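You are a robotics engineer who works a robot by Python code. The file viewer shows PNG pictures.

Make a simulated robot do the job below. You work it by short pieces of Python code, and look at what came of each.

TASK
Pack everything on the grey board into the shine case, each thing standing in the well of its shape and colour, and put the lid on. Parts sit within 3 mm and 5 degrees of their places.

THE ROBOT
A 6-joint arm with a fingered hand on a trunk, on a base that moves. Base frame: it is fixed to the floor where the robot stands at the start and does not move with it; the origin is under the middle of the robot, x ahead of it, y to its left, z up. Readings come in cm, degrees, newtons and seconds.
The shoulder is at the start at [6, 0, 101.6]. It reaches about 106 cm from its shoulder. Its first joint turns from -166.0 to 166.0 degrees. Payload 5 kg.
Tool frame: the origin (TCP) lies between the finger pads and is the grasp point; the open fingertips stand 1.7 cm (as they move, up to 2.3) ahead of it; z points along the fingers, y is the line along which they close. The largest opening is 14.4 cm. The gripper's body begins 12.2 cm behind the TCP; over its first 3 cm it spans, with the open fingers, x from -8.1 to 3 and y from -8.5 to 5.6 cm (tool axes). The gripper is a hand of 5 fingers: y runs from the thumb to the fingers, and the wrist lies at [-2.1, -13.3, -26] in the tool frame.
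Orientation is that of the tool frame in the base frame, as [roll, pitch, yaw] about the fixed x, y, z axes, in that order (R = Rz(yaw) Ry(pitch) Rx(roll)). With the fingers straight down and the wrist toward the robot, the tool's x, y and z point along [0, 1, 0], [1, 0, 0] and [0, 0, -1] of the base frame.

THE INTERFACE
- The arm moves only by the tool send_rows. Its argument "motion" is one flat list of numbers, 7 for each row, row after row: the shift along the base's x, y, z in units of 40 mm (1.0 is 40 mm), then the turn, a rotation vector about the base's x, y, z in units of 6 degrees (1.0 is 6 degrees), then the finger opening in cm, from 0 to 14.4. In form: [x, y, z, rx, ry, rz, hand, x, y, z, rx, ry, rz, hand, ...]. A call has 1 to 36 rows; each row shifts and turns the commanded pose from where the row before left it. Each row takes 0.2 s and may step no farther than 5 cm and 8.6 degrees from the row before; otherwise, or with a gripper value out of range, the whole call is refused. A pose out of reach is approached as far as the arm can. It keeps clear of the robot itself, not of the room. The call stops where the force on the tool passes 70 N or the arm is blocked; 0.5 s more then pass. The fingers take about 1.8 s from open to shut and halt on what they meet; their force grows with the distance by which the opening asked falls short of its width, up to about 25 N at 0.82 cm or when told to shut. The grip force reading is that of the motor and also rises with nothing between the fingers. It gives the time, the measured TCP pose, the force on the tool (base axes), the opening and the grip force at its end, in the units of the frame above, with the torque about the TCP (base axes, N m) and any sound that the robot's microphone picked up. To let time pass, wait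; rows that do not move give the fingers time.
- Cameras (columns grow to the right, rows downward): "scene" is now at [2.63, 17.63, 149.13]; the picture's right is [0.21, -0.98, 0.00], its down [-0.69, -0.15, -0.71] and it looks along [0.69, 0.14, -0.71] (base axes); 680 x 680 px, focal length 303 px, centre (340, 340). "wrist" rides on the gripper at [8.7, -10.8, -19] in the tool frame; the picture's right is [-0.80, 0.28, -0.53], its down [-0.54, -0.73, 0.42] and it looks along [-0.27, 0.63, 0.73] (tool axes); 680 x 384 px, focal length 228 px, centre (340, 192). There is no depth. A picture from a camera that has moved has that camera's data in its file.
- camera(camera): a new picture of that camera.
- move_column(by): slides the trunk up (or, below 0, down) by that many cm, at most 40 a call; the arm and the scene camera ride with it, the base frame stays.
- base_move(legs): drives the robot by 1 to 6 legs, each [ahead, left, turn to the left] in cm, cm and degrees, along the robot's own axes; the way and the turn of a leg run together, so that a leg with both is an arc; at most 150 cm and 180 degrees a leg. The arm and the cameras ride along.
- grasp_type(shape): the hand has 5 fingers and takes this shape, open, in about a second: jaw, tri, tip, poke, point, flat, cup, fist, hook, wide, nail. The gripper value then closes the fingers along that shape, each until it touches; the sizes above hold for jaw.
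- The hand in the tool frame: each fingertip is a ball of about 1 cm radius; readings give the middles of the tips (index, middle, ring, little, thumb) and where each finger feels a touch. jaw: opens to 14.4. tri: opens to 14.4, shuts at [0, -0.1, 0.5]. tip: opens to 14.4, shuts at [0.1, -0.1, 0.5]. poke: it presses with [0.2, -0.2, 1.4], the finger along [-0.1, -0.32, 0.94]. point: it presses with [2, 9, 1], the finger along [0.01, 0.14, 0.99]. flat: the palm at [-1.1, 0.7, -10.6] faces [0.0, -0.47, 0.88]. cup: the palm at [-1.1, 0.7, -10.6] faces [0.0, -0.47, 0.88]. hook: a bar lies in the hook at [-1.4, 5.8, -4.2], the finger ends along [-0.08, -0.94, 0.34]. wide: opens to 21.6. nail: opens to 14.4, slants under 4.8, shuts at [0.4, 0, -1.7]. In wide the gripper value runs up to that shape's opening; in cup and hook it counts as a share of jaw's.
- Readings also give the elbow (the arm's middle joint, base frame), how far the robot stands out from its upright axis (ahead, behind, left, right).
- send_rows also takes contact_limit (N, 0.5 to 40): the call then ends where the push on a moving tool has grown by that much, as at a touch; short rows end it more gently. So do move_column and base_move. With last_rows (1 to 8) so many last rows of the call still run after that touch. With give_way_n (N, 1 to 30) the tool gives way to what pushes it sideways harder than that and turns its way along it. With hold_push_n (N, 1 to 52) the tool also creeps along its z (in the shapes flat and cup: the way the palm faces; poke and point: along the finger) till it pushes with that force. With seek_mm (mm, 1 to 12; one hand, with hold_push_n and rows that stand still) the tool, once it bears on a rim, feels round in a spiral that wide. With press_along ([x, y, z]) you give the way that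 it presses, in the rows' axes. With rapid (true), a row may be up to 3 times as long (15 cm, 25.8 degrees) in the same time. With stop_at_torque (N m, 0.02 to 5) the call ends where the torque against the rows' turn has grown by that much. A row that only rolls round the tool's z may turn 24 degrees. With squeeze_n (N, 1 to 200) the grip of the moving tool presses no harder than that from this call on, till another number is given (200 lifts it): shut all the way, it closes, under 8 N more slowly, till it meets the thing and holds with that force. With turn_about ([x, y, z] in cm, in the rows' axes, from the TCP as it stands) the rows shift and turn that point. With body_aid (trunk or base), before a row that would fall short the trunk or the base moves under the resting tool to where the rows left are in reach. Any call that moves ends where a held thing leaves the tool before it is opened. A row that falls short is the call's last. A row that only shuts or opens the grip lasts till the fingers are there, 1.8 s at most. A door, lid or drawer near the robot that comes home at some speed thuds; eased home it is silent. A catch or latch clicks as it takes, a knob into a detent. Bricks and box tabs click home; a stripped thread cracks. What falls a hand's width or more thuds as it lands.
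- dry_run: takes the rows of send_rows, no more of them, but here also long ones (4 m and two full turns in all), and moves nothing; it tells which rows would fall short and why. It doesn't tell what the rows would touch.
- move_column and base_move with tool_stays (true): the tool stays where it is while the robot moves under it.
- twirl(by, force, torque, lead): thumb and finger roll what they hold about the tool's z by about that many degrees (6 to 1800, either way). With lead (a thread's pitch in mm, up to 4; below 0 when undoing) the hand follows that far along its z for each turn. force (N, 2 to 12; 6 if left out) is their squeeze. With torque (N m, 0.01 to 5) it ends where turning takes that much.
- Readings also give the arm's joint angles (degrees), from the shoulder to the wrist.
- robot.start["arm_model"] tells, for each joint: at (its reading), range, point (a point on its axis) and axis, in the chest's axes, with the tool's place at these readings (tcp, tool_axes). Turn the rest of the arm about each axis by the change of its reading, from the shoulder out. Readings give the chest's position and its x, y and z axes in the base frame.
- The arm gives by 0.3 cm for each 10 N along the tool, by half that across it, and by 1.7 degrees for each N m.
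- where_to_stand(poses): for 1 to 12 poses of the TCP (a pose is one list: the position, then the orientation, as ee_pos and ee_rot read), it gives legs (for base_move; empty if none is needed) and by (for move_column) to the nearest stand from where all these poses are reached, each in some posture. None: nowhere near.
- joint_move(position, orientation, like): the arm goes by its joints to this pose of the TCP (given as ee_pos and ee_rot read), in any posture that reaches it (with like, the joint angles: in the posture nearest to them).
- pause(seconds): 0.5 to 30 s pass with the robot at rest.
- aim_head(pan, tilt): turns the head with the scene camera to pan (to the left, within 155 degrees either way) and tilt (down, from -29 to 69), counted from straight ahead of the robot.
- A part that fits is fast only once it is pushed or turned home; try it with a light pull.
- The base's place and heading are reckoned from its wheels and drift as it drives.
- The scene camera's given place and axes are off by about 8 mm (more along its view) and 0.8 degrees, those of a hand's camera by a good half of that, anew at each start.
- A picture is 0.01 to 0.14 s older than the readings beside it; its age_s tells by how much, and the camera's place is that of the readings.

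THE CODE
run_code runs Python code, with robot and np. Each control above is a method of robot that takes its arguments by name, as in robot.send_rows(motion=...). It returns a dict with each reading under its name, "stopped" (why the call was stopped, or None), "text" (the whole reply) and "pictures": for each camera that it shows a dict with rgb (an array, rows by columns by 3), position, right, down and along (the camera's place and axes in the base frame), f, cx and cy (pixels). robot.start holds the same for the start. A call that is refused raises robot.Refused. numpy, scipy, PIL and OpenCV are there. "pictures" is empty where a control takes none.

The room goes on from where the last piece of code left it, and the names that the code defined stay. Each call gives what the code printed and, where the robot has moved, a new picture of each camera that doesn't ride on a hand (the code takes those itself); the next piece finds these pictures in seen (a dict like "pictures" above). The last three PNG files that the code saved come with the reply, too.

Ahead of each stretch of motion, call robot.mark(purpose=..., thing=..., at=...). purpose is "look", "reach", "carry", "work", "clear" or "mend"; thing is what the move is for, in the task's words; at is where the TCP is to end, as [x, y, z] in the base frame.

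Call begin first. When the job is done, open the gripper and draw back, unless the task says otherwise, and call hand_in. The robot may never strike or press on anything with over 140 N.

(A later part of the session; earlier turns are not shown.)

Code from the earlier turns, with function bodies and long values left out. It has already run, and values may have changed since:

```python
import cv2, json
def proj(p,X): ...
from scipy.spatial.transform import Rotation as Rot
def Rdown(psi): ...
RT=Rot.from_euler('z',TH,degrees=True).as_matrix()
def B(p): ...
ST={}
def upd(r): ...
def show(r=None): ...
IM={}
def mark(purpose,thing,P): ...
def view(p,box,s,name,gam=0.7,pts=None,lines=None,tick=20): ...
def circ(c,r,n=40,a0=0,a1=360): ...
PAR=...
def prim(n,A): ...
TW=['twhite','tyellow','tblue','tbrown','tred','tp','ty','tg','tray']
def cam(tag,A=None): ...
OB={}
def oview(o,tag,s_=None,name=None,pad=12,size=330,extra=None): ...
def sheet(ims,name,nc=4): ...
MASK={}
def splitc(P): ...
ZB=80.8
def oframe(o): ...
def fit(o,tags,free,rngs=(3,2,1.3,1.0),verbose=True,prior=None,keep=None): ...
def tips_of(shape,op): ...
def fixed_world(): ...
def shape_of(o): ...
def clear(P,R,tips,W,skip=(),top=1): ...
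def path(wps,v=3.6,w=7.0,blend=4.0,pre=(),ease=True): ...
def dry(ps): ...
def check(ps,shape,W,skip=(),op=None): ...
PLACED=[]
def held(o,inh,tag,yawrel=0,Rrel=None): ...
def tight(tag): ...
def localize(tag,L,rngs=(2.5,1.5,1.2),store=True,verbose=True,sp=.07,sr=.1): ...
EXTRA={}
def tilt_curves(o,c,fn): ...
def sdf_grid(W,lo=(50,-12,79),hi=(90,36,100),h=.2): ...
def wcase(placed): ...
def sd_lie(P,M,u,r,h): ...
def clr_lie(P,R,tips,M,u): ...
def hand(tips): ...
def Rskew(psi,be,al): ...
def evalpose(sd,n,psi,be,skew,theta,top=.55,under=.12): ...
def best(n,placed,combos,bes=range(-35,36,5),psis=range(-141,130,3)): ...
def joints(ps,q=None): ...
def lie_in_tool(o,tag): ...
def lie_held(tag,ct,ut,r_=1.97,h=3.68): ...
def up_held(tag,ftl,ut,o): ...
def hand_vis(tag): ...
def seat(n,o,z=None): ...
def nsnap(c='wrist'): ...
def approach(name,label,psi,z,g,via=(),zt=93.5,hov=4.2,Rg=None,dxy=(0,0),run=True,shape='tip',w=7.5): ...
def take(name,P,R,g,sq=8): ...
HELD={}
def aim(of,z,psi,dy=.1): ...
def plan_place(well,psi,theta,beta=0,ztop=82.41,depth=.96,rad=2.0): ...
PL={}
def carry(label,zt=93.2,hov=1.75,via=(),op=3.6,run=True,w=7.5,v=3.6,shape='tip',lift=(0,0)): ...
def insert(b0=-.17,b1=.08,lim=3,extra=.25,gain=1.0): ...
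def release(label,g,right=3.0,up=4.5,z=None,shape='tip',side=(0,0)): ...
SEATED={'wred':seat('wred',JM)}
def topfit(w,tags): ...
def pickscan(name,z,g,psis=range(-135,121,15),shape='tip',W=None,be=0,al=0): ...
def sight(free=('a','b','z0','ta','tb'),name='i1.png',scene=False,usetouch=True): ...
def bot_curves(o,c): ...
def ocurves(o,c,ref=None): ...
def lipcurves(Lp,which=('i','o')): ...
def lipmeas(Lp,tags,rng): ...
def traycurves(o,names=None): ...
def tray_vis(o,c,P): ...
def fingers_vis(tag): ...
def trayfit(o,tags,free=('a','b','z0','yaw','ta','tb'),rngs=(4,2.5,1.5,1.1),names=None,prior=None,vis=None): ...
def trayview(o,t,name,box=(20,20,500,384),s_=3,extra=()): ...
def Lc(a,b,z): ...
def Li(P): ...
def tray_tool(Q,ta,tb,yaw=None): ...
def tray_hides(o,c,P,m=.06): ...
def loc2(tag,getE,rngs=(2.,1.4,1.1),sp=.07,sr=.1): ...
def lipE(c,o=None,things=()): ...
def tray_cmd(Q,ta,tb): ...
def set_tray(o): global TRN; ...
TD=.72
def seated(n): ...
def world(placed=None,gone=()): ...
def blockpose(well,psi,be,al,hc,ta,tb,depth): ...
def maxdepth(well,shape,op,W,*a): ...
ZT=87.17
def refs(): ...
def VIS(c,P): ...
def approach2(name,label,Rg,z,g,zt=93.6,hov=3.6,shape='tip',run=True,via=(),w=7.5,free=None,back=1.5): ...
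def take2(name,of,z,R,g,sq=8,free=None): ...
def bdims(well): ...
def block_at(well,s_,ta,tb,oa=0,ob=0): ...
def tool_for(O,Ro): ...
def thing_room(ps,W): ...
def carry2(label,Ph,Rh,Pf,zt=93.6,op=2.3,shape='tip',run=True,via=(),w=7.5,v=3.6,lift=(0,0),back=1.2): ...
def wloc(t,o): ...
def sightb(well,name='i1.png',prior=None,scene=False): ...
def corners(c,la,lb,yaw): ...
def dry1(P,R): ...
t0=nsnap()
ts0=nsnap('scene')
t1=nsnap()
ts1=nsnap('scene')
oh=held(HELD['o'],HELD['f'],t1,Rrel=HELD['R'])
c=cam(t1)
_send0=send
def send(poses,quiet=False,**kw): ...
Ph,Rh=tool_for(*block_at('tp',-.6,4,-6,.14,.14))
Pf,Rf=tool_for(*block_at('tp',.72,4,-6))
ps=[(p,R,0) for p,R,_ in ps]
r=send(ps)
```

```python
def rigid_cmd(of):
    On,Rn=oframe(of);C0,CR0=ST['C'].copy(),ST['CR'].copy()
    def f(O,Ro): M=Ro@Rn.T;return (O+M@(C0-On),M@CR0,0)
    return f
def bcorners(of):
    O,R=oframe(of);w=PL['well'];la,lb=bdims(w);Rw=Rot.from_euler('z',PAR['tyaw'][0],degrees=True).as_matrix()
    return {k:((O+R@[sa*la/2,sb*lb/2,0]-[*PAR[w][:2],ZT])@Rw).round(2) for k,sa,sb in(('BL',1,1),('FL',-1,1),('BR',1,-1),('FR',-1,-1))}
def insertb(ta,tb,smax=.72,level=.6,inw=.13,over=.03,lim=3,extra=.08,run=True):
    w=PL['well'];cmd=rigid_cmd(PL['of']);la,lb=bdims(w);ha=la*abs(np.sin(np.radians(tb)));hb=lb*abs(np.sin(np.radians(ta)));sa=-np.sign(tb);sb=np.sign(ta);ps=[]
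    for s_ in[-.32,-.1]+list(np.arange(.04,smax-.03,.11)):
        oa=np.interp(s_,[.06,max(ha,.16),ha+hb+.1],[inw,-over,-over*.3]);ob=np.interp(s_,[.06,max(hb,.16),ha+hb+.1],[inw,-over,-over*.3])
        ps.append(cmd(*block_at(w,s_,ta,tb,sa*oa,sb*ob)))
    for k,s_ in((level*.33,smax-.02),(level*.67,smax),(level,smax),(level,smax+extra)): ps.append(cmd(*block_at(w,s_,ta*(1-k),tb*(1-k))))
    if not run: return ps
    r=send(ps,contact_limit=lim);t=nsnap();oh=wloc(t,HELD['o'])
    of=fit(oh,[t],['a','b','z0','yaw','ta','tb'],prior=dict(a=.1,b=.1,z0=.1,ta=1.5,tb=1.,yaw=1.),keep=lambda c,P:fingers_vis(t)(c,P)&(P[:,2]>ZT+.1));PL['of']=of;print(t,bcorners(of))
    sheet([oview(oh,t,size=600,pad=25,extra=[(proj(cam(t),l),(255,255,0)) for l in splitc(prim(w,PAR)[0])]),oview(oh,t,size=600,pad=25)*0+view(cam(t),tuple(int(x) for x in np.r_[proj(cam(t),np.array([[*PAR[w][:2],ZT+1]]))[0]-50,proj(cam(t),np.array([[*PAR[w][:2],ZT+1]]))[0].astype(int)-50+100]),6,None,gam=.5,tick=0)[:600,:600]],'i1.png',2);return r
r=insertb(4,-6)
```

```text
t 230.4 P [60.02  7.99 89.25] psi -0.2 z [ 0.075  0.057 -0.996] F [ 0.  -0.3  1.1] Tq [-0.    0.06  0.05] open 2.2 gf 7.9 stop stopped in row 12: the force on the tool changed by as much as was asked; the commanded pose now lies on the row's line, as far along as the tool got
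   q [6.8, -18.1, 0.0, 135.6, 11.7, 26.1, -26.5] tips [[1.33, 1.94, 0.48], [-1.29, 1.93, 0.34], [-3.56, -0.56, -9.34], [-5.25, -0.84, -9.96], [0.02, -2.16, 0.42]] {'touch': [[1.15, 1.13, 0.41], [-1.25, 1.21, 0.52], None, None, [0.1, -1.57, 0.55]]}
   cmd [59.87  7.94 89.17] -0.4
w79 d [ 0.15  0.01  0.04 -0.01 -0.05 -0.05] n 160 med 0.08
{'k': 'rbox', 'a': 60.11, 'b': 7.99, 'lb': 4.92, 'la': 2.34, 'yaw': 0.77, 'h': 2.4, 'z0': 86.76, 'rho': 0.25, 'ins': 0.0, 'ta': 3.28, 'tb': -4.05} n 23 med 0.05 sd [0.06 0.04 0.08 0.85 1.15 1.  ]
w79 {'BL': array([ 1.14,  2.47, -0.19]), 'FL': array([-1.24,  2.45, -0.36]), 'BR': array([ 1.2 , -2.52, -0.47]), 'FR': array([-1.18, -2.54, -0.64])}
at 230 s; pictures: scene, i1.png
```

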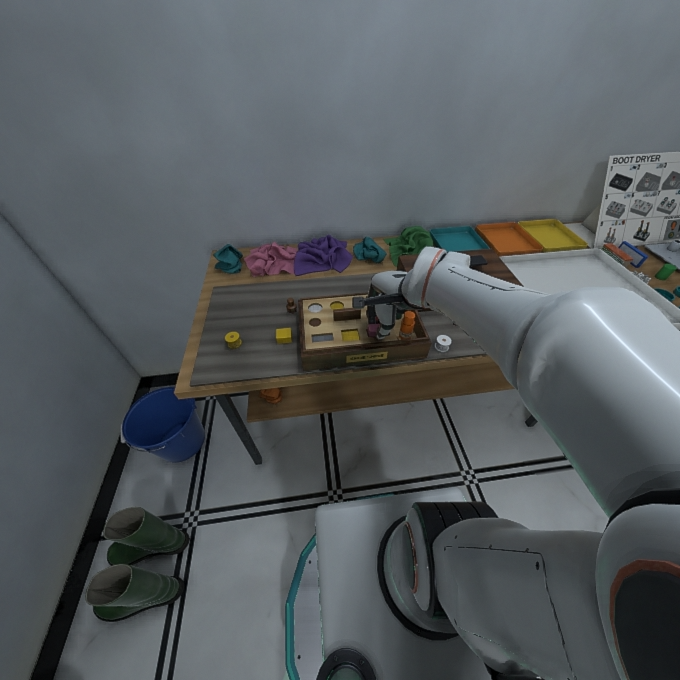

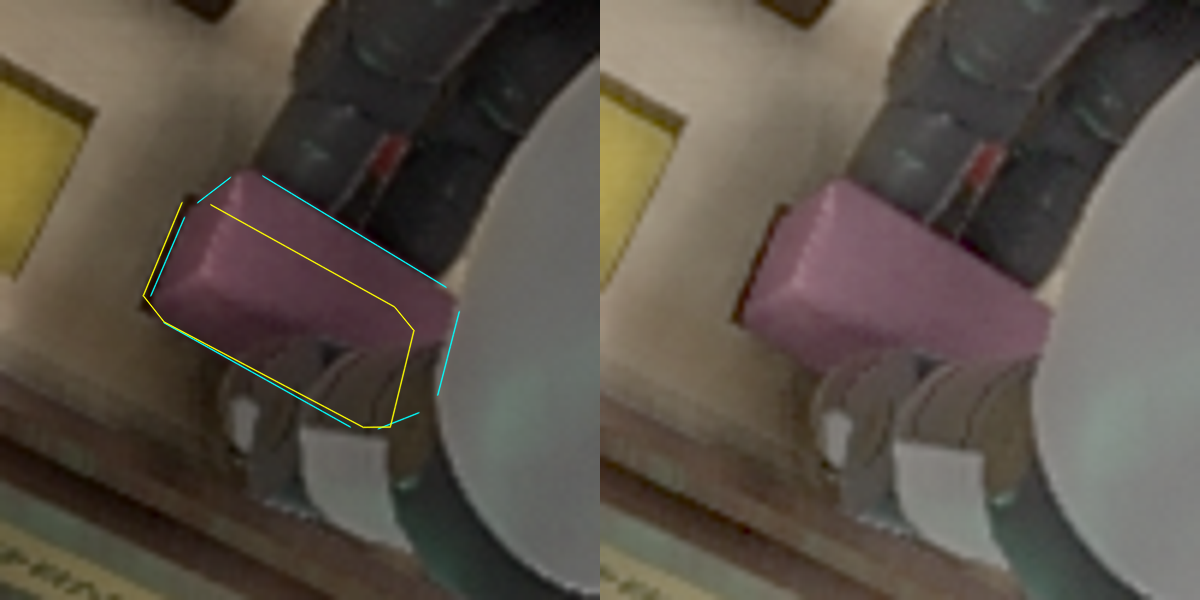

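```python
def release2(label,g,up=4.5,shape='tip',side=(0,0),pre=(),first=.06):
    C,R=(pre[-1][0].copy(),pre[-1][1].copy()) if pre else (ST['C'].copy(),ST['CR'].copy());mark('clear',label,C+[side[0],side[1],up])
    ps=list(pre)+[(C+[0,0,first],R,g),(C+[0,0,.2],R,g),(C+[0,0,.65],R,g),(C+[0,0,1.5],R,g)]
    for t in(.62,.88,1): ps.append((C+[side[0]*t*t,side[1]*t*t,up*t],R,g))
    print(check(ps[-7:],shape,world(),op=g)[:3]);r=send(ps)
    w=PL['well'];PLACED.append(w);t=nsnap();MASK[t]=tight(t);PAR['d_'+t]=np.zeros(6)
    if refs(): localize(t,refs(),sp=.1,sr=.15)
    os_=dict(HELD['o'],a=float(PAR[w][0]),b=float(PAR[w][1]),z0=ZT-TD,ta=0.,tb=0.,yaw=float(PAR['tyaw'][0]));SEATED[w]=os_
    of=fit(os_,[t],['a','b','z0','ta','tb']+(['yaw'] if os_['k']=='rbox' else []),prior=dict(a=.1,b=.1,z0=.3,ta=4,tb=4,yaw=2),keep=lambda c,P:fingers_vis(t)(c,P)&(P[:,2]>ZT+.1));print('seat should be',np.round([os_['a'],os_['b'],os_['z0']],2))
    im=oview(os_,t,size=600,pad=22);c=cam(t);L=np.concatenate([proj(c,l[0]) for l in ocurves(os_,c)]);m=(L.min(0)+L.max(0))/2;h=int((L.max(0)-L.min(0)).max()/2+22)
    sheet([im,cv2.resize(view(c,(int(m[0])-h,int(m[1])-h,int(m[0])+h,int(m[1])+h),600/(2*h),None,gam=.5,tick=0),(600,600))],'i2.png',2);return r
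r=release2('pink block',2.9,up=5.0,shape='tri')
```

```text
[(0.04, 'lip_front', 'td'), (2.7, 'trayh', 'f0d')]
t 232.9 P [60.04  8.   94.27] psi -0.2 z [ 0.075  0.056 -0.996] F [ 0.1  0.8 -0.8] Tq [ 0.04  0.02 -0.02] open 2.98 gf 0.1 stop None
   q [6.7, -21.1, 0.0, 130.6, 4.7, 35.0, -23.5] tips [[1.3, 2.36, 0.5], [-1.3, 2.32, 0.63], [-3.47, -0.96, -7.83], [-5.12, -1.23, -8.8], [0.01, -2.54, 0.42]] {}
   cmd [59.91  7.95 94.19] -0.3
w80 d [ 0.02  0.1   0.04 -0.04 -0.06  0.06] n 193 med 0.08
{'k': 'rbox', 'a': 60.11, 'b': 7.99, 'lb': 4.92, 'la': 2.34, 'yaw': 1.38, 'h': 2.4, 'z0': 86.4, 'rho': 0.25, 'ins': 0.0, 'ta': 0.11, 'tb': -1.41} n 17 med 0.09 sd [0.1  0.07 0.22 2.37 3.82 1.76]
seat should be [60.13  8.03 86.45]
at 233 s; pictures: scene, i2.png
```

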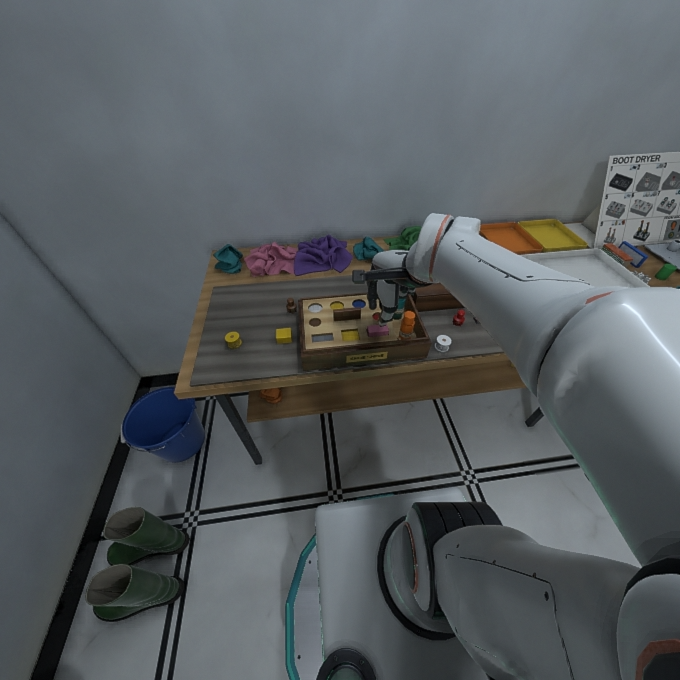

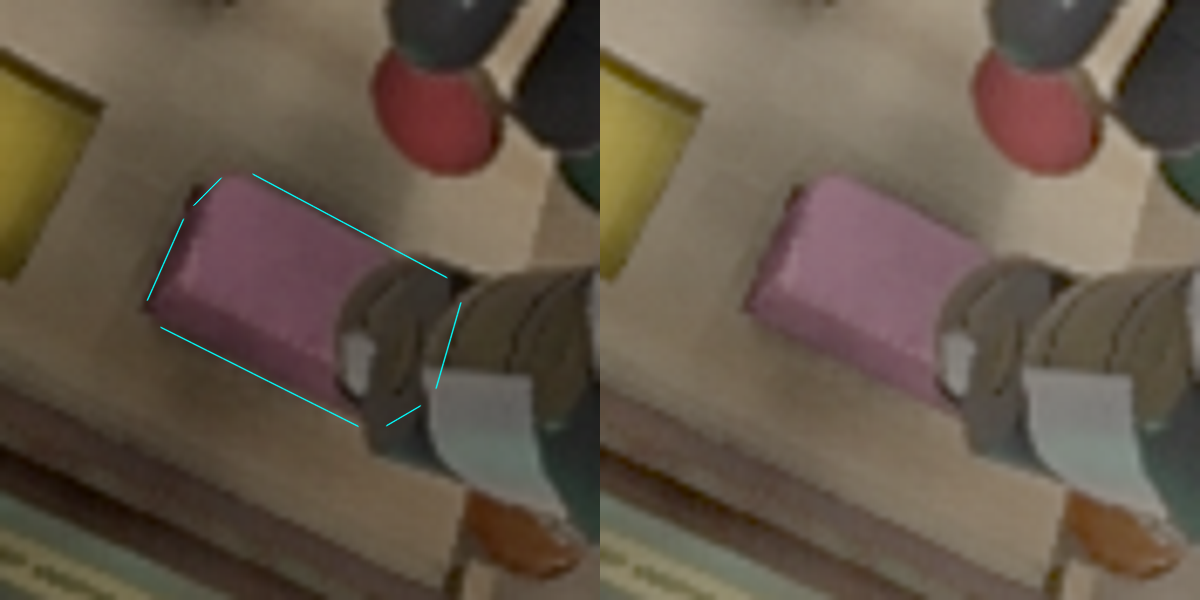

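```python
ALLT=['twhite','tyellow','tblue','tbrown','tred','tp','ty','tg']
def roundpose(well,psi,th,hc,rad,depth=TD):
    R=Rskew(psi,0,th);u=-R[:,2];foot=np.array([*PAR[well][:2],ZT-depth+rad*abs(np.sin(np.radians(th)))]);return foot+u*hc-R@[0,-.1,.48],R
for well,hc,rad,op in(('tyellow',2.45,1.8,4.0),('tblue',2.45,1.8,4.0),('twhite',2.45,1.8,4.0),('tred',3.3,1.48,2.5),('tbrown',3.3,1.48,2.5)):
    W=world(placed=PLACED+[w for w in ALLT if w!=well]);W.pop('tray');print(well)
    for psi in range(-105,76,15):
        out=[]
        for th in(5,-5):
            P,R=roundpose(well,psi,th,hc,rad);out.append([(c[0],c[1]) for c in clear(P,R,tips_of('tip',op),W,top=4) if c[0]<.45])
        print('  ',psi,out)
for n,z,g in(('grey',83.4,5.8),('rsmall',84.6,3.2),('bsmall',84.6,3.2),('swhite',83.75,4.6),('sblue',83.75,4.6),('syellow',83.75,4.6)):
    print(n,[(p,d,w) for p,d,w in pickscan(n,z,g,W={k:v for k,v in world().items() if k!=n+'k'})])
```

```text
tyellow
   -105 [[(-0.63, 'tblue'), (0.18, 'twhite')], [(-0.42, 'twhite'), (0.07, 'tblue')]]
   -90 [[(-0.88, 'tblue'), (-0.04, 'twhite')], [(-0.72, 'twhite'), (-0.13, 'tblue')]]
   -75 [[(-0.51, 'tblue'), (0.15, 'twhite')], [(-0.47, 'twhite'), (0.13, 'tblue')]]
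   -60 [[], [(0.29, 'twhite')]]
   -45 [[], []]
   -30 [[(0.12, 'lip_back')], [(0.37, 'trayh')]]
   -15 [[(-0.03, 'lip_back')], [(-0.37, 'trayh')]]
   0 [[(-0.06, 'lip_back')], [(-0.54, 'trayh')]]
   15 [[(-0.03, 'lip_back')], [(-0.41, 'trayh')]]
   30 [[(0.1, 'lip_back')], [(-0.06, 'trayh')]]
   45 [[], []]
   60 [[(0.12, 'twhite')], []]
   75 [[(-0.79, 'twhite'), (0.36, 'tblue')], [(-0.25, 'tblue'), (-0.09, 'twhite')]]
tblue
   -105 [[(0.36, 'tyellow')], [(-0.25, 'tyellow')]]
   -90 [[(0.15, 'tyellow')], [(-0.57, 'tyellow')]]
   -75 [[(0.34, 'tyellow')], [(-0.3, 'tyellow')]]
   -60 [[], []]
   -45 [[], []]
   -30 [[(0.13, 'lip_back')], [(0.02, 'trayh')]]
   -15 [[(-0.02, 'lip_back')], [(-0.37, 'trayh')]]
   0 [[(-0.05, 'lip_back')], [(-0.36, 'trayh')]]
   15 [[(-0.03, 'lip_back')], []]
   30 [[(0.12, 'lip_back')], [(0.42, 'tredk')]]
   45 [[], [(0.36, 'tredk')]]
   60 [[(0.24, 'tyellow')], []]
   75 [[(-0.63, 'tyellow')], [(0.07, 'tyellow')]]
twhite
   -105 [[(-0.79, 'tyellow')], [(-0.09, 'tyellow'), (0.19, 'lip_left')]]
   -90 [[(-1.0, 'tyellow')], [(-0.29, 'tyellow'), (0.18, 'lip_left')]]
   -75 [[(-0.68, 'tyellow')], [(-0.04, 'tyellow'), (0.19, 'lip_left')]]
   -60 [[(0.31, 'tyellow')], [(0.28, 'lip_left')]]
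   -45 [[], []]
   -30 [[(0.11, 'lip_back')], [(0.29, 'tbrown')]]
   -15 [[(-0.04, 'lip_back'), (0.22, 'tbrownk'), (0.23, 'tbrown')], [(-0.54, 'tbrownk'), (-0.36, 'tbrown')]]
   0 [[(-0.06, 'lip_back'), (0.05, 'tbrownk'), (0.14, 'tbrown')], [(-0.79, 'tbrownk'), (-0.51, 'tbrown')]]
   15 [[(-0.04, 'lip_back'), (0.43, 'tbrown')], [(-0.13, 'tbrownk'), (-0.07, 'tbrown')]]
   30 [[(0.09, 'lip_back')], []]
   45 [[(0.43, 'lip_left'), (0.44, 'lip_back')], []]
   60 [[(0.08, 'lip_left')], [(0.37, 'tyellow')]]
   75 [[(-0.05, 'lip_left'), (0.18, 'tyellow')], [(-0.42, 'tyellow')]]
tred
   -105 [[], [(0.36, 'trayh')]]
   -90 [[], [(0.14, 'trayh')]]
   -75 [[], [(0.3, 'trayh')]]
   -60 [[], []]
   -45 [[], []]
   -30 [[], []]
   -15 [[], []]
   0 [[], []]
   15 [[], []]
   30 [[], []]
   45 [[], []]
   60 [[], []]
   75 [[(-0.11, 'trayh')], []]
tbrown
   -105 [[(-0.1, 'trayh')], []]
   -90 [[(-0.27, 'trayh')], []]
   -75 [[(0.17, 'trayh')], []]
   -60 [[], []]
   -45 [[], []]
   -30 [[(0.31, 'twhite')], []]
   -15 [[(-0.11, 'twhite')], []]
   0 [[(-0.17, 'twhite')], []]
   15 [[(0.15, 'twhite')], []]
   30 [[], []]
   45 [[], []]
   60 [[], []]
   75 [[], [(0.38, 'trayh')]]
grey [(-135, 0.69, 'lid'), (-120, 1.68, 'rsmall'), (-105, 0.66, 'rsmallk'), (-90, 0.1, 'rsmallk'), (-75, 0.58, 'rsmallk'), (-60, 1.13, 'lid'), (-45, -0.26, 'lid'), (-30, -1.3, 'lid'), (-15, -1.57, 'lid'), (0, -1.73, 'lid'), (15, -1.56, 'lid'), (30, -0.99, 'lid'), (45, 0.11, 'lid'), (60, -0.02, 'lid'), (75, -0.01, 'lid'), (90, -0.43, 'rsmallk'), (105, 0.52, 'rsmallk'), (120, 1.73, 'rsmall')]
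rsmall [(-135, 1.46, 'lid'), (-120, 1.47, 'grey'), (-105, 1.19, 'grey'), (-90, 1.11, 'grey'), (-75, 1.21, 'grey'), (-60, 1.56, 'grey'), (-45, 0.68, 'lid'), (-30, -0.03, 'lid'), (-15, -0.37, 'lid'), (0, -0.46, 'lid'), (15, -0.23, 'lid'), (30, 0.23, 'lid'), (45, 1.11, 'lid'), (60, 1.15, 'lid'), (75, 1.16, 'lid'), (90, 1.19, 'grey'), (105, 1.27, 'grey'), (120, 1.56, 'grey')]
bsmall [(-135, -1.49, 'wall_back'), (-120, -1.01, 'wall_back'), (-105, -0.09, 'lip_back'), (-90, 0.31, 'lip_left'), (-75, 0.33, 'lip_back'), (-60, 0.66, 'lip_back'), (-45, 0.83, 'lip_back'), (-30, 1.76, 'lip_back'), (-15, 1.93, 'wall_back'), (0, 1.18, 'wall_left'), (15, 0.12, 'wall_left'), (30, -0.87, 'wall_left'), (45, -1.41, 'wall_back'), (60, -1.04, 'wall_back'), (75, -0.14, 'wall_back'), (90, 0.91, 'wall_back'), (105, 1.86, 'wall_back'), (120, 2.55, 'wall_back')]
swhite [(-135, 0.38, 'wall_right'), (-120, -0.38, 'wall_right'), (-105, -0.84, 'wall_right'), (-90, -1.04, 'wall_right'), (-75, -0.92, 'wall_right'), (-60, -0.51, 'wall_front'), (-45, 0.25, 'wall_front'), (-30, 1.49, 'wall_front'), (-15, 2.72, 'wall_front'), (0, 3.49, 'wall_right'), (15, 1.84, 'wall_right'), (30, 0.34, 'wall_right'), (45, -0.82, 'wall_right'), (60, -1.3, 'lip_right'), (75, -1.51, 'wall_right'), (90, -1.51, 'wall_right'), (105, -1.48, 'wall_right'), (120, -0.78, 'wall_front')]
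sblue [(-135, 3.68, 'grey'), (-120, 3.42, 'grey'), (-105, 3.7, 'grey'), (-90, 4.42, 'grey'), (-75, 5.35, 'grey'), (-60, 6.34, 'grey'), (-45, 5.79, 'lid'), (-30, 4.79, 'lid'), (-15, 4.22, 'lid'), (0, 4.08, 'lid'), (15, 4.38, 'lid'), (30, 3.83, 'grey'), (45, 2.97, 'grey'), (60, 2.77, 'grey'), (75, 3.33, 'grey'), (90, 4.33, 'grey'), (105, 5.06, 'grey'), (120, 4.73, 'grey')]
syellow [(-135, 6.75, 'yellow'), (-120, 5.61, 'yellow'), (-105, 5.05, 'yellow'), (-90, 4.94, 'yellow'), (-75, 5.2, 'yellow'), (-60, 6.02, 'yellow'), (-45, 6.74, 'yellow'), (-30, 6.49, 'yellow'), (-15, 6.52, 'yellow'), (0, 6.88, 'yellow'), (15, 7.68, 'yellow'), (30, 8.5, 'yellow'), (45, 7.49, 'yellow'), (60, 6.67, 'yellow'), (75, 6.19, 'yellow'), (90, 6.01, 'yellow'), (105, 6.13, 'yellow'), (120, 6.54, 'yellow')]
at 233 s; pictures: none, as the robot has not moved
```

```python
def bestviews(o,n=4,minel=0):
    out=[]
    for t in IM:
        if IM[t]['cam']!='wrist': continue
        c=cam(t);P=np.array([[o['a'],o['b'],o['z0']+o['h']/2],[o['a'],o['b'],o['z0']],[o['a'],o['b'],o['z0']+o['h']]]);v=P[0]-c['position']
        if v@c['along']<5: continue
        q=proj(c,P)
        if not((q[:,0]>20)&(q[:,0]<660)&(q[:,1]>20)&(q[:,1]<364)).all(): continue
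        M=tight(t)
        if M[q[:,1].astype(int),q[:,0].astype(int)].any() or not fingers_vis(t)(c,P).all(): continue
        out.append((round(float(v@c['along']),1),t,round(float(np.degrees(np.arcsin(-v[2]/np.linalg.norm(v)))))))
    return sorted(out)
ims=[]
for n in('rsmall','bsmall','syellow','swhite','sblue'):
    bv=bestviews(OB[n]);print(n,bv[:14])
    pick=[b for b in bv if b[2]<52][:3]+bv[:1];pick+=[bv[0]]*(4-len(pick))
    for b in pick:
        c=cam(b[1]);L=np.concatenate([proj(c,l[0]) for l in ocurves(OB[n],c)]);m=(L.min(0)+L.max(0))/2;h=int((L.max(0)-L.min(0)).max()/2+6)
        im=cv2.resize(view(c,(int(m[0])-h,int(m[1])-h,int(m[0])+h,int(m[1])+h),330/(2*h),None,gam=.55,tick=0),(330,330));cv2.putText(im,'%s %s %d'%(n,b[1],b[2]),(3,15),0,.5,(255,255,0),1);ims.append(im)
sheet(ims,'a.png',4)
```

```text
rsmall [(18.8, 'w32', 73), (22.1, 'w31', 76), (25.0, 'w17', 52), (28.4, 'w16', 57), (31.5, 'w24', 44), (33.5, 'w25', 48), (33.6, 'w9b', 25), (34.6, 'w9', 26), (35.0, 'w8', 27), (36.3, 'w21', 32), (36.5, 'w3', 45), (36.7, 'w40', 33), (37.0, 'w68', 31), (37.4, 'w29', 30)]
bsmall [(15.7, 'w53', 79), (17.3, 'w19', 84), (17.4, 'w48', 80), (18.1, 'w18', 83), (18.4, 'w15', 66), (20.0, 'w52', 82), (20.6, 'w47', 82), (22.3, 'w22', 75), (22.4, 'w23', 75), (23.6, 'w21', 75), (23.8, 'w29', 69), (24.3, 'w20', 63), (25.4, 'w28', 70), (25.6, 'w65', 41)]
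syellow [(19.3, 'w9b', 44), (19.8, 'w9', 46), (20.3, 'w8', 47), (21.1, 'w68', 46), (22.2, 'w72', 61), (23.1, 'w66', 52), (23.3, 'w10', 51), (23.6, 'w12', 56), (24.3, 'w69', 51), (24.5, 'w79', 36), (24.8, 'w71', 64), (25.6, 'w78', 37), (27.4, 'w11', 62), (28.0, 'w80', 41)]
swhite [(19.3, 'w17', 73), (22.7, 'w16', 76), (26.7, 'w4', 75), (27.9, 'w61', 50), (29.4, 'w60', 51), (30.7, 'w79', 44), (31.3, 'w78', 45), (31.4, 'w20', 38), (32.3, 'w62', 55), (33.2, 'w27', 17), (34.2, 'w76', 42), (34.2, 'w80', 49), (34.3, 'w73', 42), (34.3, 'w74', 42)]
sblue [(31.4, 'w32', 42), (34.7, 'w31', 47), (39.1, 'w25', 33), (39.5, 'w56', 30), (41.0, 'w55', 32), (42.3, 'w60', 31), (42.6, 'w29', 23), (44.2, 'w28', 25), (45.0, 'w57', 34), (46.1, 'w62', 34), (47.5, 'w39', 26), (49.3, 'w50', 24), (49.7, 'w30', 26), (50.3, 'w49', 26)]
at 233 s; pictures: a.png
```

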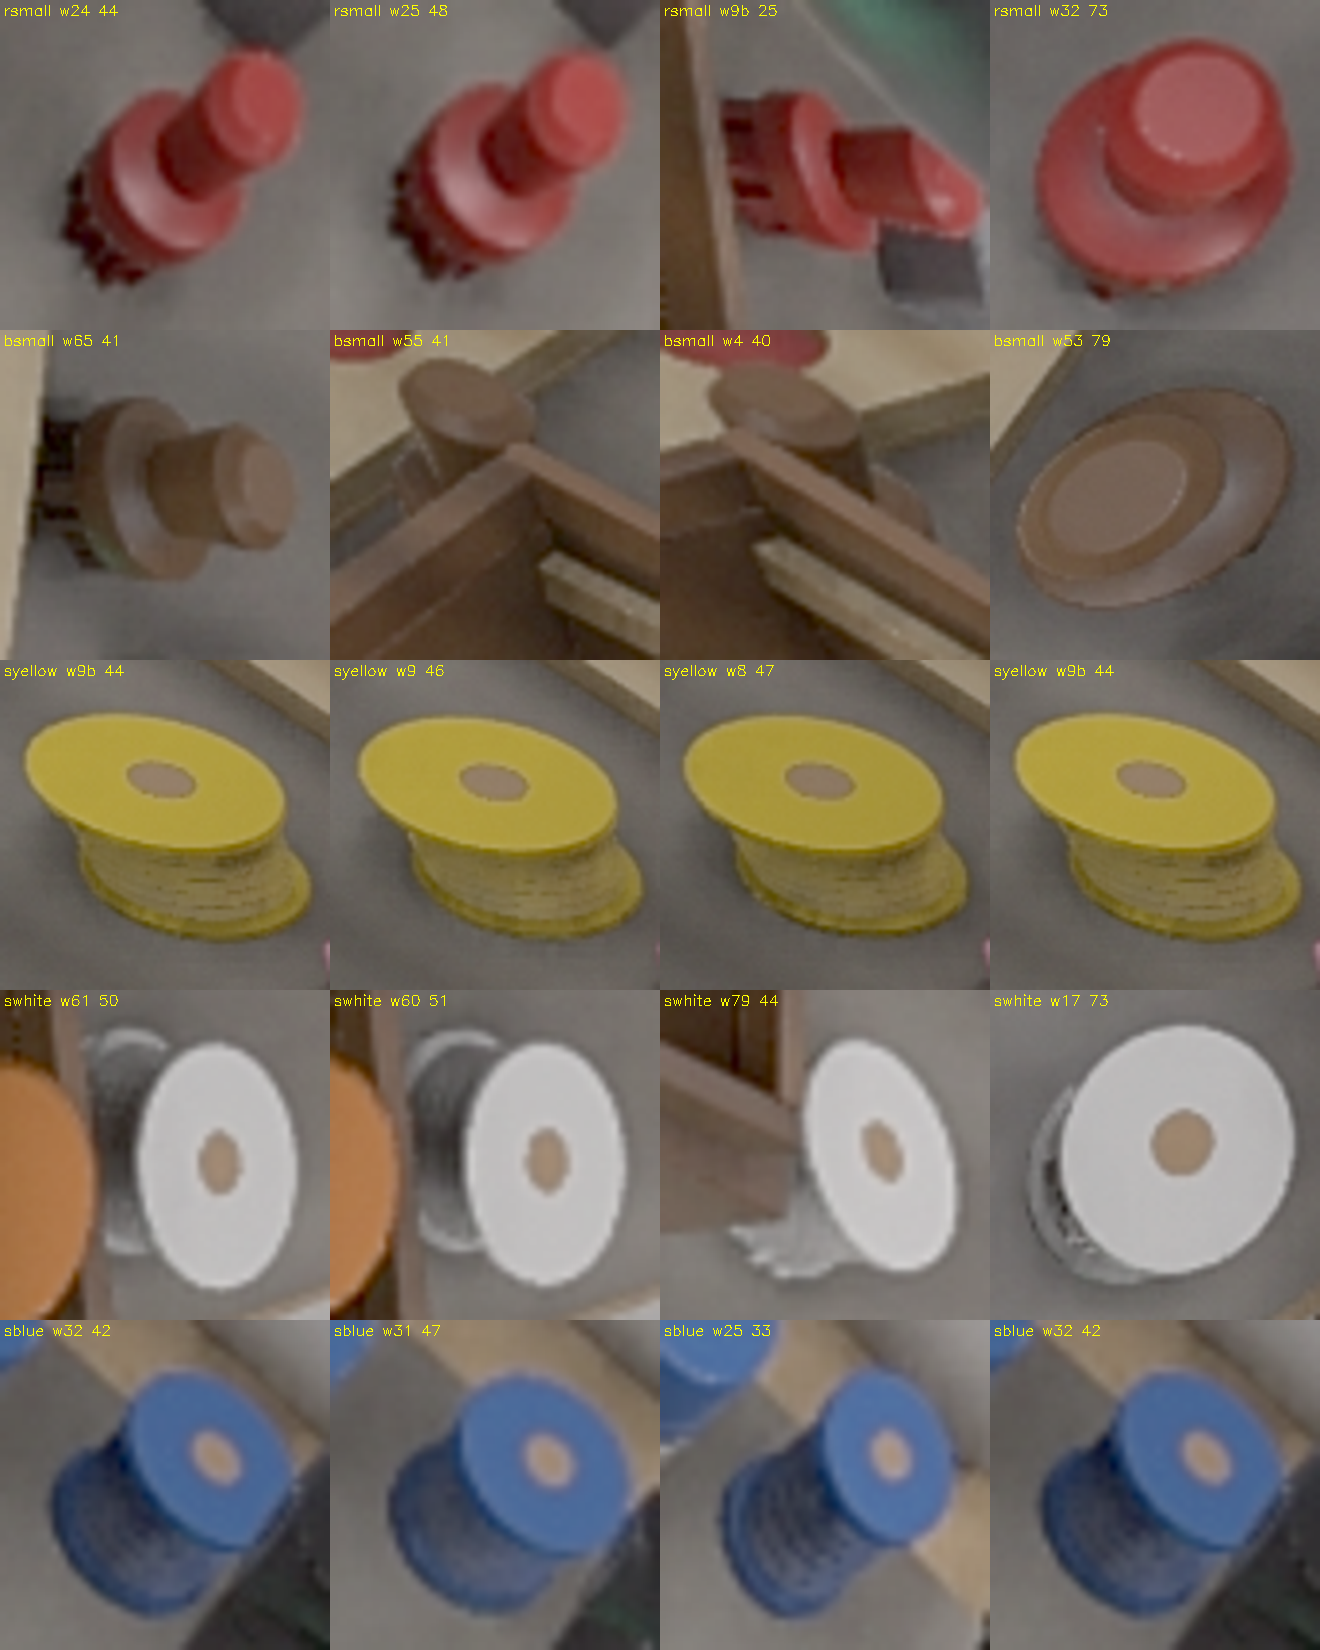

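```python
_oc5=ocurves
def daub_curves(o,c):
    d=c['position'][:2]-[o['a'],o['b']];D=np.linalg.norm(d);ph=np.degrees(np.arctan2(d[1],d[0]));z0=o['z0'];X=[o['a'],o['b']];L=[]
    L.append(circ(X+[z0+o['h']],o['r3'],20));L.append(circ(X+[z0+o['h2']],o['r2'],26))
    L.append(circ(X+[z0+o['h1']],o['r'],30,ph-125,ph+125));L.append(circ(X+[z0+o['h0']],o['r']-.04,14,ph-70,ph+70))
    return L
def ocurves(o,c,ref=None): return tilt_curves(o,c,daub_curves) if o['k']=='daub' else _oc5(o,c,ref)
_so=shape_of
def shape_of(o): return ('cyl',o['a'],o['b'],o['r'],o['z0'],o['z0']+o['h']) if o['k']=='daub' else _so(o)
res={};ims=[]
for n,tg in(('rsmall',['w24','w25','w31','w32','w17','w16','w66']),('bsmall',['w65','w53','w48','w15','w20','w64','w66','w68'])):
    o=dict(k='daub',a=OB[n]['a'],b=OB[n]['b'],z0=ZB,r=1.5,r2=1.0,r3=.72,h=4.0,h2=3.72,h1=1.7,h0=1.0,ta=0.,tb=0.,yaw=0.)
    for t in tg: MASK[t]=tight(t)
    o=fit(o,tg,['a','b','r','r2','r3','h','h2','h1','h0'],rngs=(1.6,1.3,1.1,1.),prior={k:.25 for k in('r','r2','r3','h','h2','h1','h0')});res[n]=o
    ims+=[oview(o,t,size=400,pad=7) for t in tg[:4]]
sheet(ims,'a.png',4)
```

```text
{'k': 'daub', 'a': 66.62, 'b': -16.68, 'z0': 80.8, 'r': 1.47, 'r2': 0.98, 'r3': 0.68, 'h': 4.4, 'h2': 4.02, 'h1': 2.01, 'h0': 1.06, 'ta': 0.0, 'tb': 0.0, 'yaw': 0.0} n 604 med 0.20 sd [0.   0.01 0.   0.   0.01 0.01 0.01 0.01 0.02]
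{'k': 'daub', 'a': 77.81, 'b': 29.49, 'z0': 80.8, 'r': 1.48, 'r2': 1.0, 'r3': 0.67, 'h': 4.31, 'h2': 4.0, 'h1': 2.01, 'h0': 1.01, 'ta': 0.0, 'tb': 0.0, 'yaw': 0.0} n 665 med 0.21 sd [0.   0.   0.   0.   0.   0.01 0.01 0.01 0.02]
at 233 s; pictures: a.png
```

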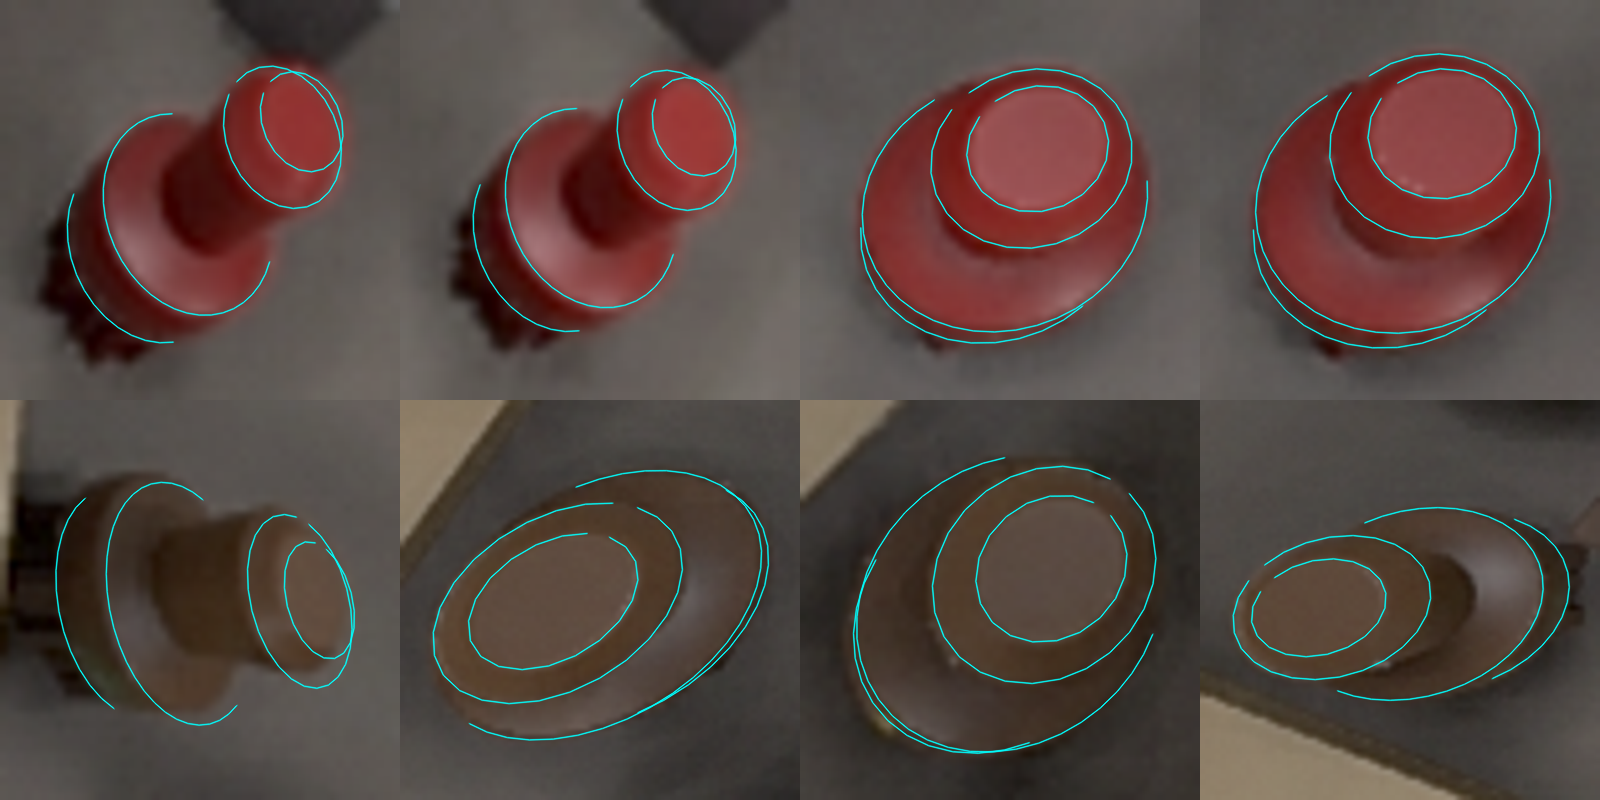

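```python
for n in res: OB[n]=dict(res[n],r=1.48,r2=.99,r3=.68,h=4.36,h2=4.01,h1=2.01,h0=1.04)
def world(placed=None,gone=()):
    placed=PLACED if placed is None else placed
    W=fixed_world();W.update({n:shape_of(o) for n,o in OB.items() if n not in gone});W.update({n:seated(n) for n in placed if n[0]=='t' or n in('wteal','worange')})
    zt=PAR['zt'][0]
    for n in('tred','tbrown'):
        if n in placed: W[n]=('cyl',PAR[n][0],PAR[n][1],1.5,zt-TD,zt-TD+2.15);W[n+'k']=('cyl',PAR[n][0],PAR[n][1],1.0,zt,zt-TD+4.35)
    for n in('rsmall','bsmall'):
        if n in W: o=OB[n];W[n]=('cyl',o['a'],o['b'],1.5,ZB,ZB+2.15);W[n+'k']=('cyl',o['a'],o['b'],1.0,ZB,ZB+4.35)
    if 'lid' in OB: W['lidgrip']=('box',82.7,-21.6,4,14,.6,87,90.5)
    W['tray']=('box',*PAR['tray'][:4],PAR['tyaw'][0],zt-1.2,zt);W['trayh']=('box',*PAR['tray'][:2],1.02,6.9,PAR['tyaw'][0],zt,zt+3.4)
    return W
OB['lid']['b']=-21.6
mark('reach','red dauber',np.array([OB['rsmall']['a'],OB['rsmall']['b'],84.8]))
r=upd(robot.grasp_type(shape='tip'));ST['g']=14.4
ps=approach2('rsmall','red dauber',Rdown(-65),84.8,3.3,zt=95,hov=4.2,run=False,via=[(np.array([61.5,3,95.]),Rdown(-12),3.3),(np.array([63.5,-5,95.]),Rdown(-38),3.3)])
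print(np.array([p for p,R,g in ps]).round(1),check(ps,'tip',world(),op=9))
```

```text
12 [(2.19, 'worange', 'td'), (2.47, 'rsmallk', 'f0d'), (3.95, 'tp', 'td'), (4.44, 'trayh', 'f0d'), (7.27, 'lip_right', 'td')] ['every row is in reach'] [ 17.   7. 108. -53.  53.  58.   0.] at grip [(0.6, 'rsmall', 'f0d'), (0.76, 'rsmallk', 'f0d'), (1.51, 'grey', 'f0d')]
[[ 60.4   6.5  94.4]
 [ 61.2   4.   94.8]
 [ 61.8   1.6  95. ]
 [ 62.4  -0.5  95. ]
 [ 62.9  -2.7  95. ]
 [ 63.5  -5.   94.9]
 [ 64.2  -7.5  94.8]
 [ 64.9 -10.2  94.5]
 [ 65.6 -12.8  94.2]
 [ 66.2 -15.1  93.2]
 [ 66.5 -16.3  90.5]
 [ 66.6 -16.7  89. ]] [(2.28, 'wteal', 'f0d'), (2.37, 'worange', 'td'), (2.78, 'lid', 'f0d'), (4.44, 'trayh', 'f0d'), (5.16, 'lip_front', 'td')]
at 234 s; pictures: scene
```

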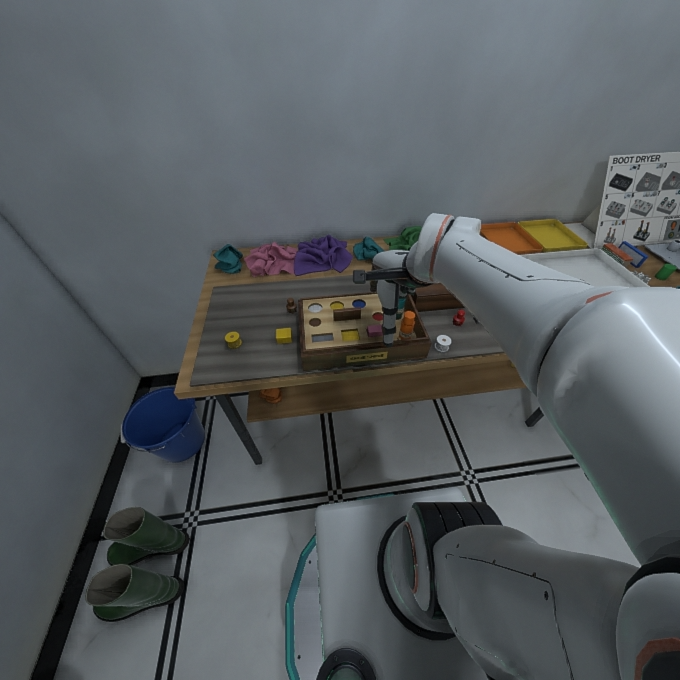

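```python
of=approach2('rsmall','red dauber',Rdown(-65),84.8,3.3,zt=95,hov=4.0,via=[(np.array([61.5,3,95.]),Rdown(-12),3.3),(np.array([63.5,-5,95.]),Rdown(-38),3.3)])
t=list(IM)[-1];view(cam(t),(0,0,680,384),2.2,'b.png',gam=.6,tick=0);
```

```text
12 [(2.19, 'worange', 'td'), (2.3, 'rsmallk', 'f0d'), (3.95, 'tp', 'td'), (4.44, 'trayh', 'f0d'), (7.33, 'lip_right', 'td')] ['every row is in reach'] [ 17.   7. 109. -54.  53.  59.   0.] at grip [(0.6, 'rsmall', 'f0d'), (0.76, 'rsmallk', 'f0d'), (1.51, 'grey', 'f0d')]
t 237.3 P [ 66.65 -16.78  88.84] psi -65.0 z [-0.015  0.011 -1.   ] F [-0.4 -0.5  0. ] Tq [-0.01 -0.02  0.  ] open 3.32 gf 0.0 stop None
   q [16.9, 8.0, 0.0, 107.3, -52.4, 53.5, 56.5] tips [[0.12, 2.64, 0.5], [-1.2, -0.64, -6.65], [-3.53, -0.99, -7.9], [-5.2, -1.21, -8.84], [-0.01, -2.73, 0.45]] {}
   cmd [ 66.63 -16.7   88.81] -65.0
{'k': 'daub', 'a': 66.48, 'b': -16.73, 'z0': 80.8, 'r': 1.48, 'r2': 0.99, 'r3': 0.68, 'h': 4.36, 'h2': 4.01, 'h1': 2.01, 'h0': 1.04, 'ta': 0.0, 'tb': 0.0, 'yaw': 0.0} n 61 med 0.11 sd [0.01 0.01]
w81 moved by [-0.15 -0.06] tool-cmd [ 0.07 -0.09 -0.05]
at 237 s; pictures: scene, i1.png, b.png
```

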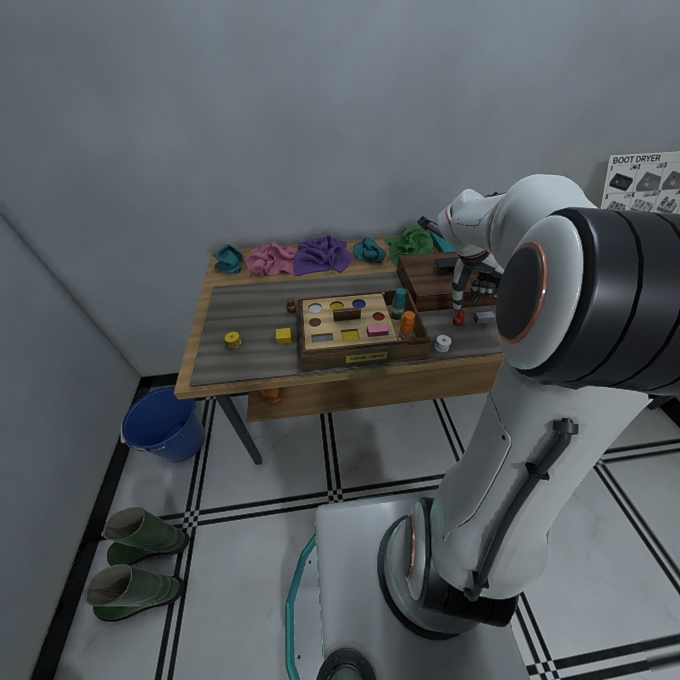

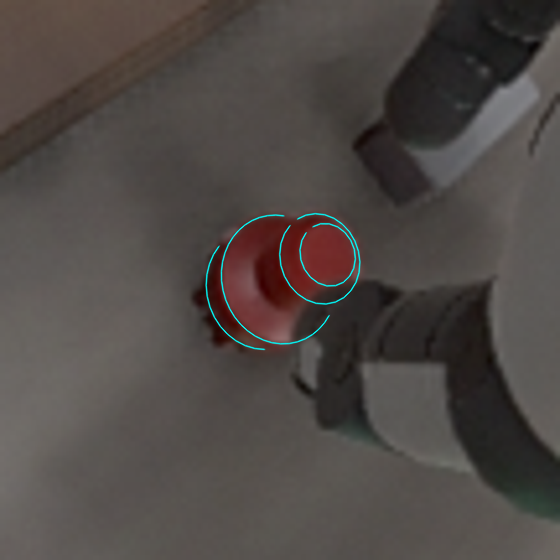

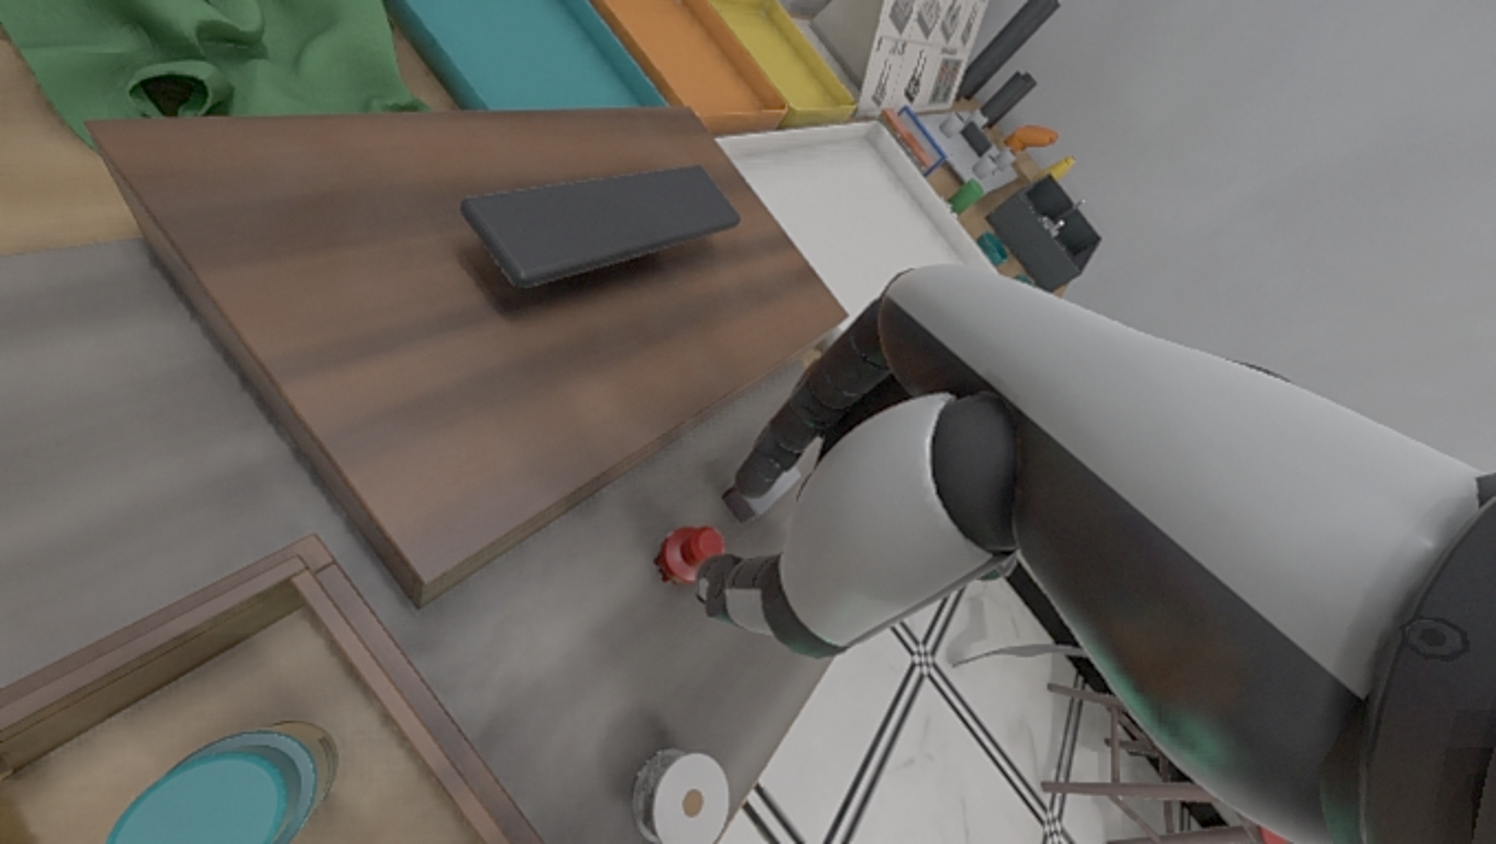

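```python
o2=take2('rsmall',of,84.8,Rdown(-65),3.2,7)
def round_at(well,s_,th,psi,off=0,rad=None):
    """round thing's frame: its low edge (toward heading psi if th>0) s_ under the tray's top"""
    rad=rad or PAR[well][2]-.1;y=Rdown(psi)[:,1];t_=np.radians(th);u=np.array([0,0,1])*np.cos(t_)+y*np.sin(t_);z=ZT-s_+rad*abs(np.sin(t_))
    return np.array([*PAR[well][:2],z])+y*np.sign(th)*off-np.r_[u[:2],0]*max(0,ZT-z)*.5,u
def tool_round(O,u,R0):
    ut=R0@HELD['R'][:,2];a_=np.cross(ut,u);n_=np.linalg.norm(a_);R=R0 if n_<1e-6 else Rot.from_rotvec(a_/n_*np.arcsin(n_)).as_matrix()@R0
    return O-R@HELD['f'],R
def planr(well,psi,th,op,label,run=True,**kw):
    PL.clear();PL.update(well=well,psi=psi,th=th)
    Ph,Rh=tool_round(*round_at(well,-.6,th,psi,-.14),Rskew(psi,0,th));Pf,Rf=tool_round(*round_at(well,TD,th,psi),Rskew(psi,0,th));P0,R0=tool_round(*round_at(well,TD,0,psi),Rdown(psi))
    print('at the end',clear(Pf,Rf,tips_of('tip',op),world(),top=3),'upright, open',clear(P0,R0,tips_of('tip',op+.7),world(),top=3))
    return carry2(label,Ph,Rh,Pf,op=op,run=run,**kw)
ps=planr('tred',-60,6,1.6,'red dauber',run=False,zt=96.3);print(np.array([p for p,R,g in ps]).round(1))
```

```text
t 240.2 P [ 66.53 -16.73  84.78] psi -64.9 z [-0.009  0.011 -1.   ] F [0.1 0.4 0.2] Tq [0.01 0.01 0.03] open 1.68 gf 7.7 stop None
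   q [17.1, 10.0, 0.0, 111.0, -54.6, 47.9, 63.5] tips [[0.06, 1.4, 0.49], [-1.16, -0.7, -7.44], [-3.6, -1.01, -8.35], [-5.07, -1.0, -9.29], [-0.04, -2.12, 0.41]] {'touch': [[0.07, 0.69, 0.4], None, None, None, [0.07, -1.15, 0.27]]}
   cmd [ 66.51 -16.75  84.78] -65.0
{'k': 'daub', 'a': 66.53, 'b': -16.55, 'z0': 80.8, 'r': 1.48, 'r2': 0.99, 'r3': 0.68, 'h': 4.36, 'h2': 4.01, 'h1': 2.01, 'h0': 1.04, 'ta': 0.0, 'tb': 0.0, 'yaw': 0.0} n 64 med 0.17 sd [0.01 0.01]
w82 in hand [ 0.05 -0.17  3.89] [-0.3 -0.7 65.1]
touch middle [ 0.07 -0.23  0.34] width 1.84
at the end [(1.08, 'wteal', 'f0m'), (1.21, 'tray', 'f0d'), (2.07, 'trayh', 'td')] upright, open [(1.09, 'wteal', 'f0m'), (1.29, 'tray', 'f0d'), (1.45, 'trayh', 'td')]
12 [(1.94, 'wteal', 'f0m'), (2.62, 'grey', 'f0d'), (4.14, 'lid', 'f0d'), (4.22, 'worange', 'td')] thing (1.8, 'wteal') ['every row is in reach'] [ -8.   2. 108. -52.  73.  61.   0.]
[[ 66.5 -16.8  86.7]
 [ 66.5 -16.8  90.1]
 [ 66.5 -16.8  93.6]
 [ 66.5 -15.7  96. ]
 [ 66.4 -12.5  96.3]
 [ 66.3  -9.1  96.3]
 [ 66.2  -5.6  96.3]
 [ 66.1  -2.2  96.3]
 [ 66.    1.3  96.3]
 [ 65.9   4.6  96. ]
 [ 65.8   6.1  93.3]
 [ 65.8   6.2  91.8]]
at 240 s; pictures: scene, i2.png
```

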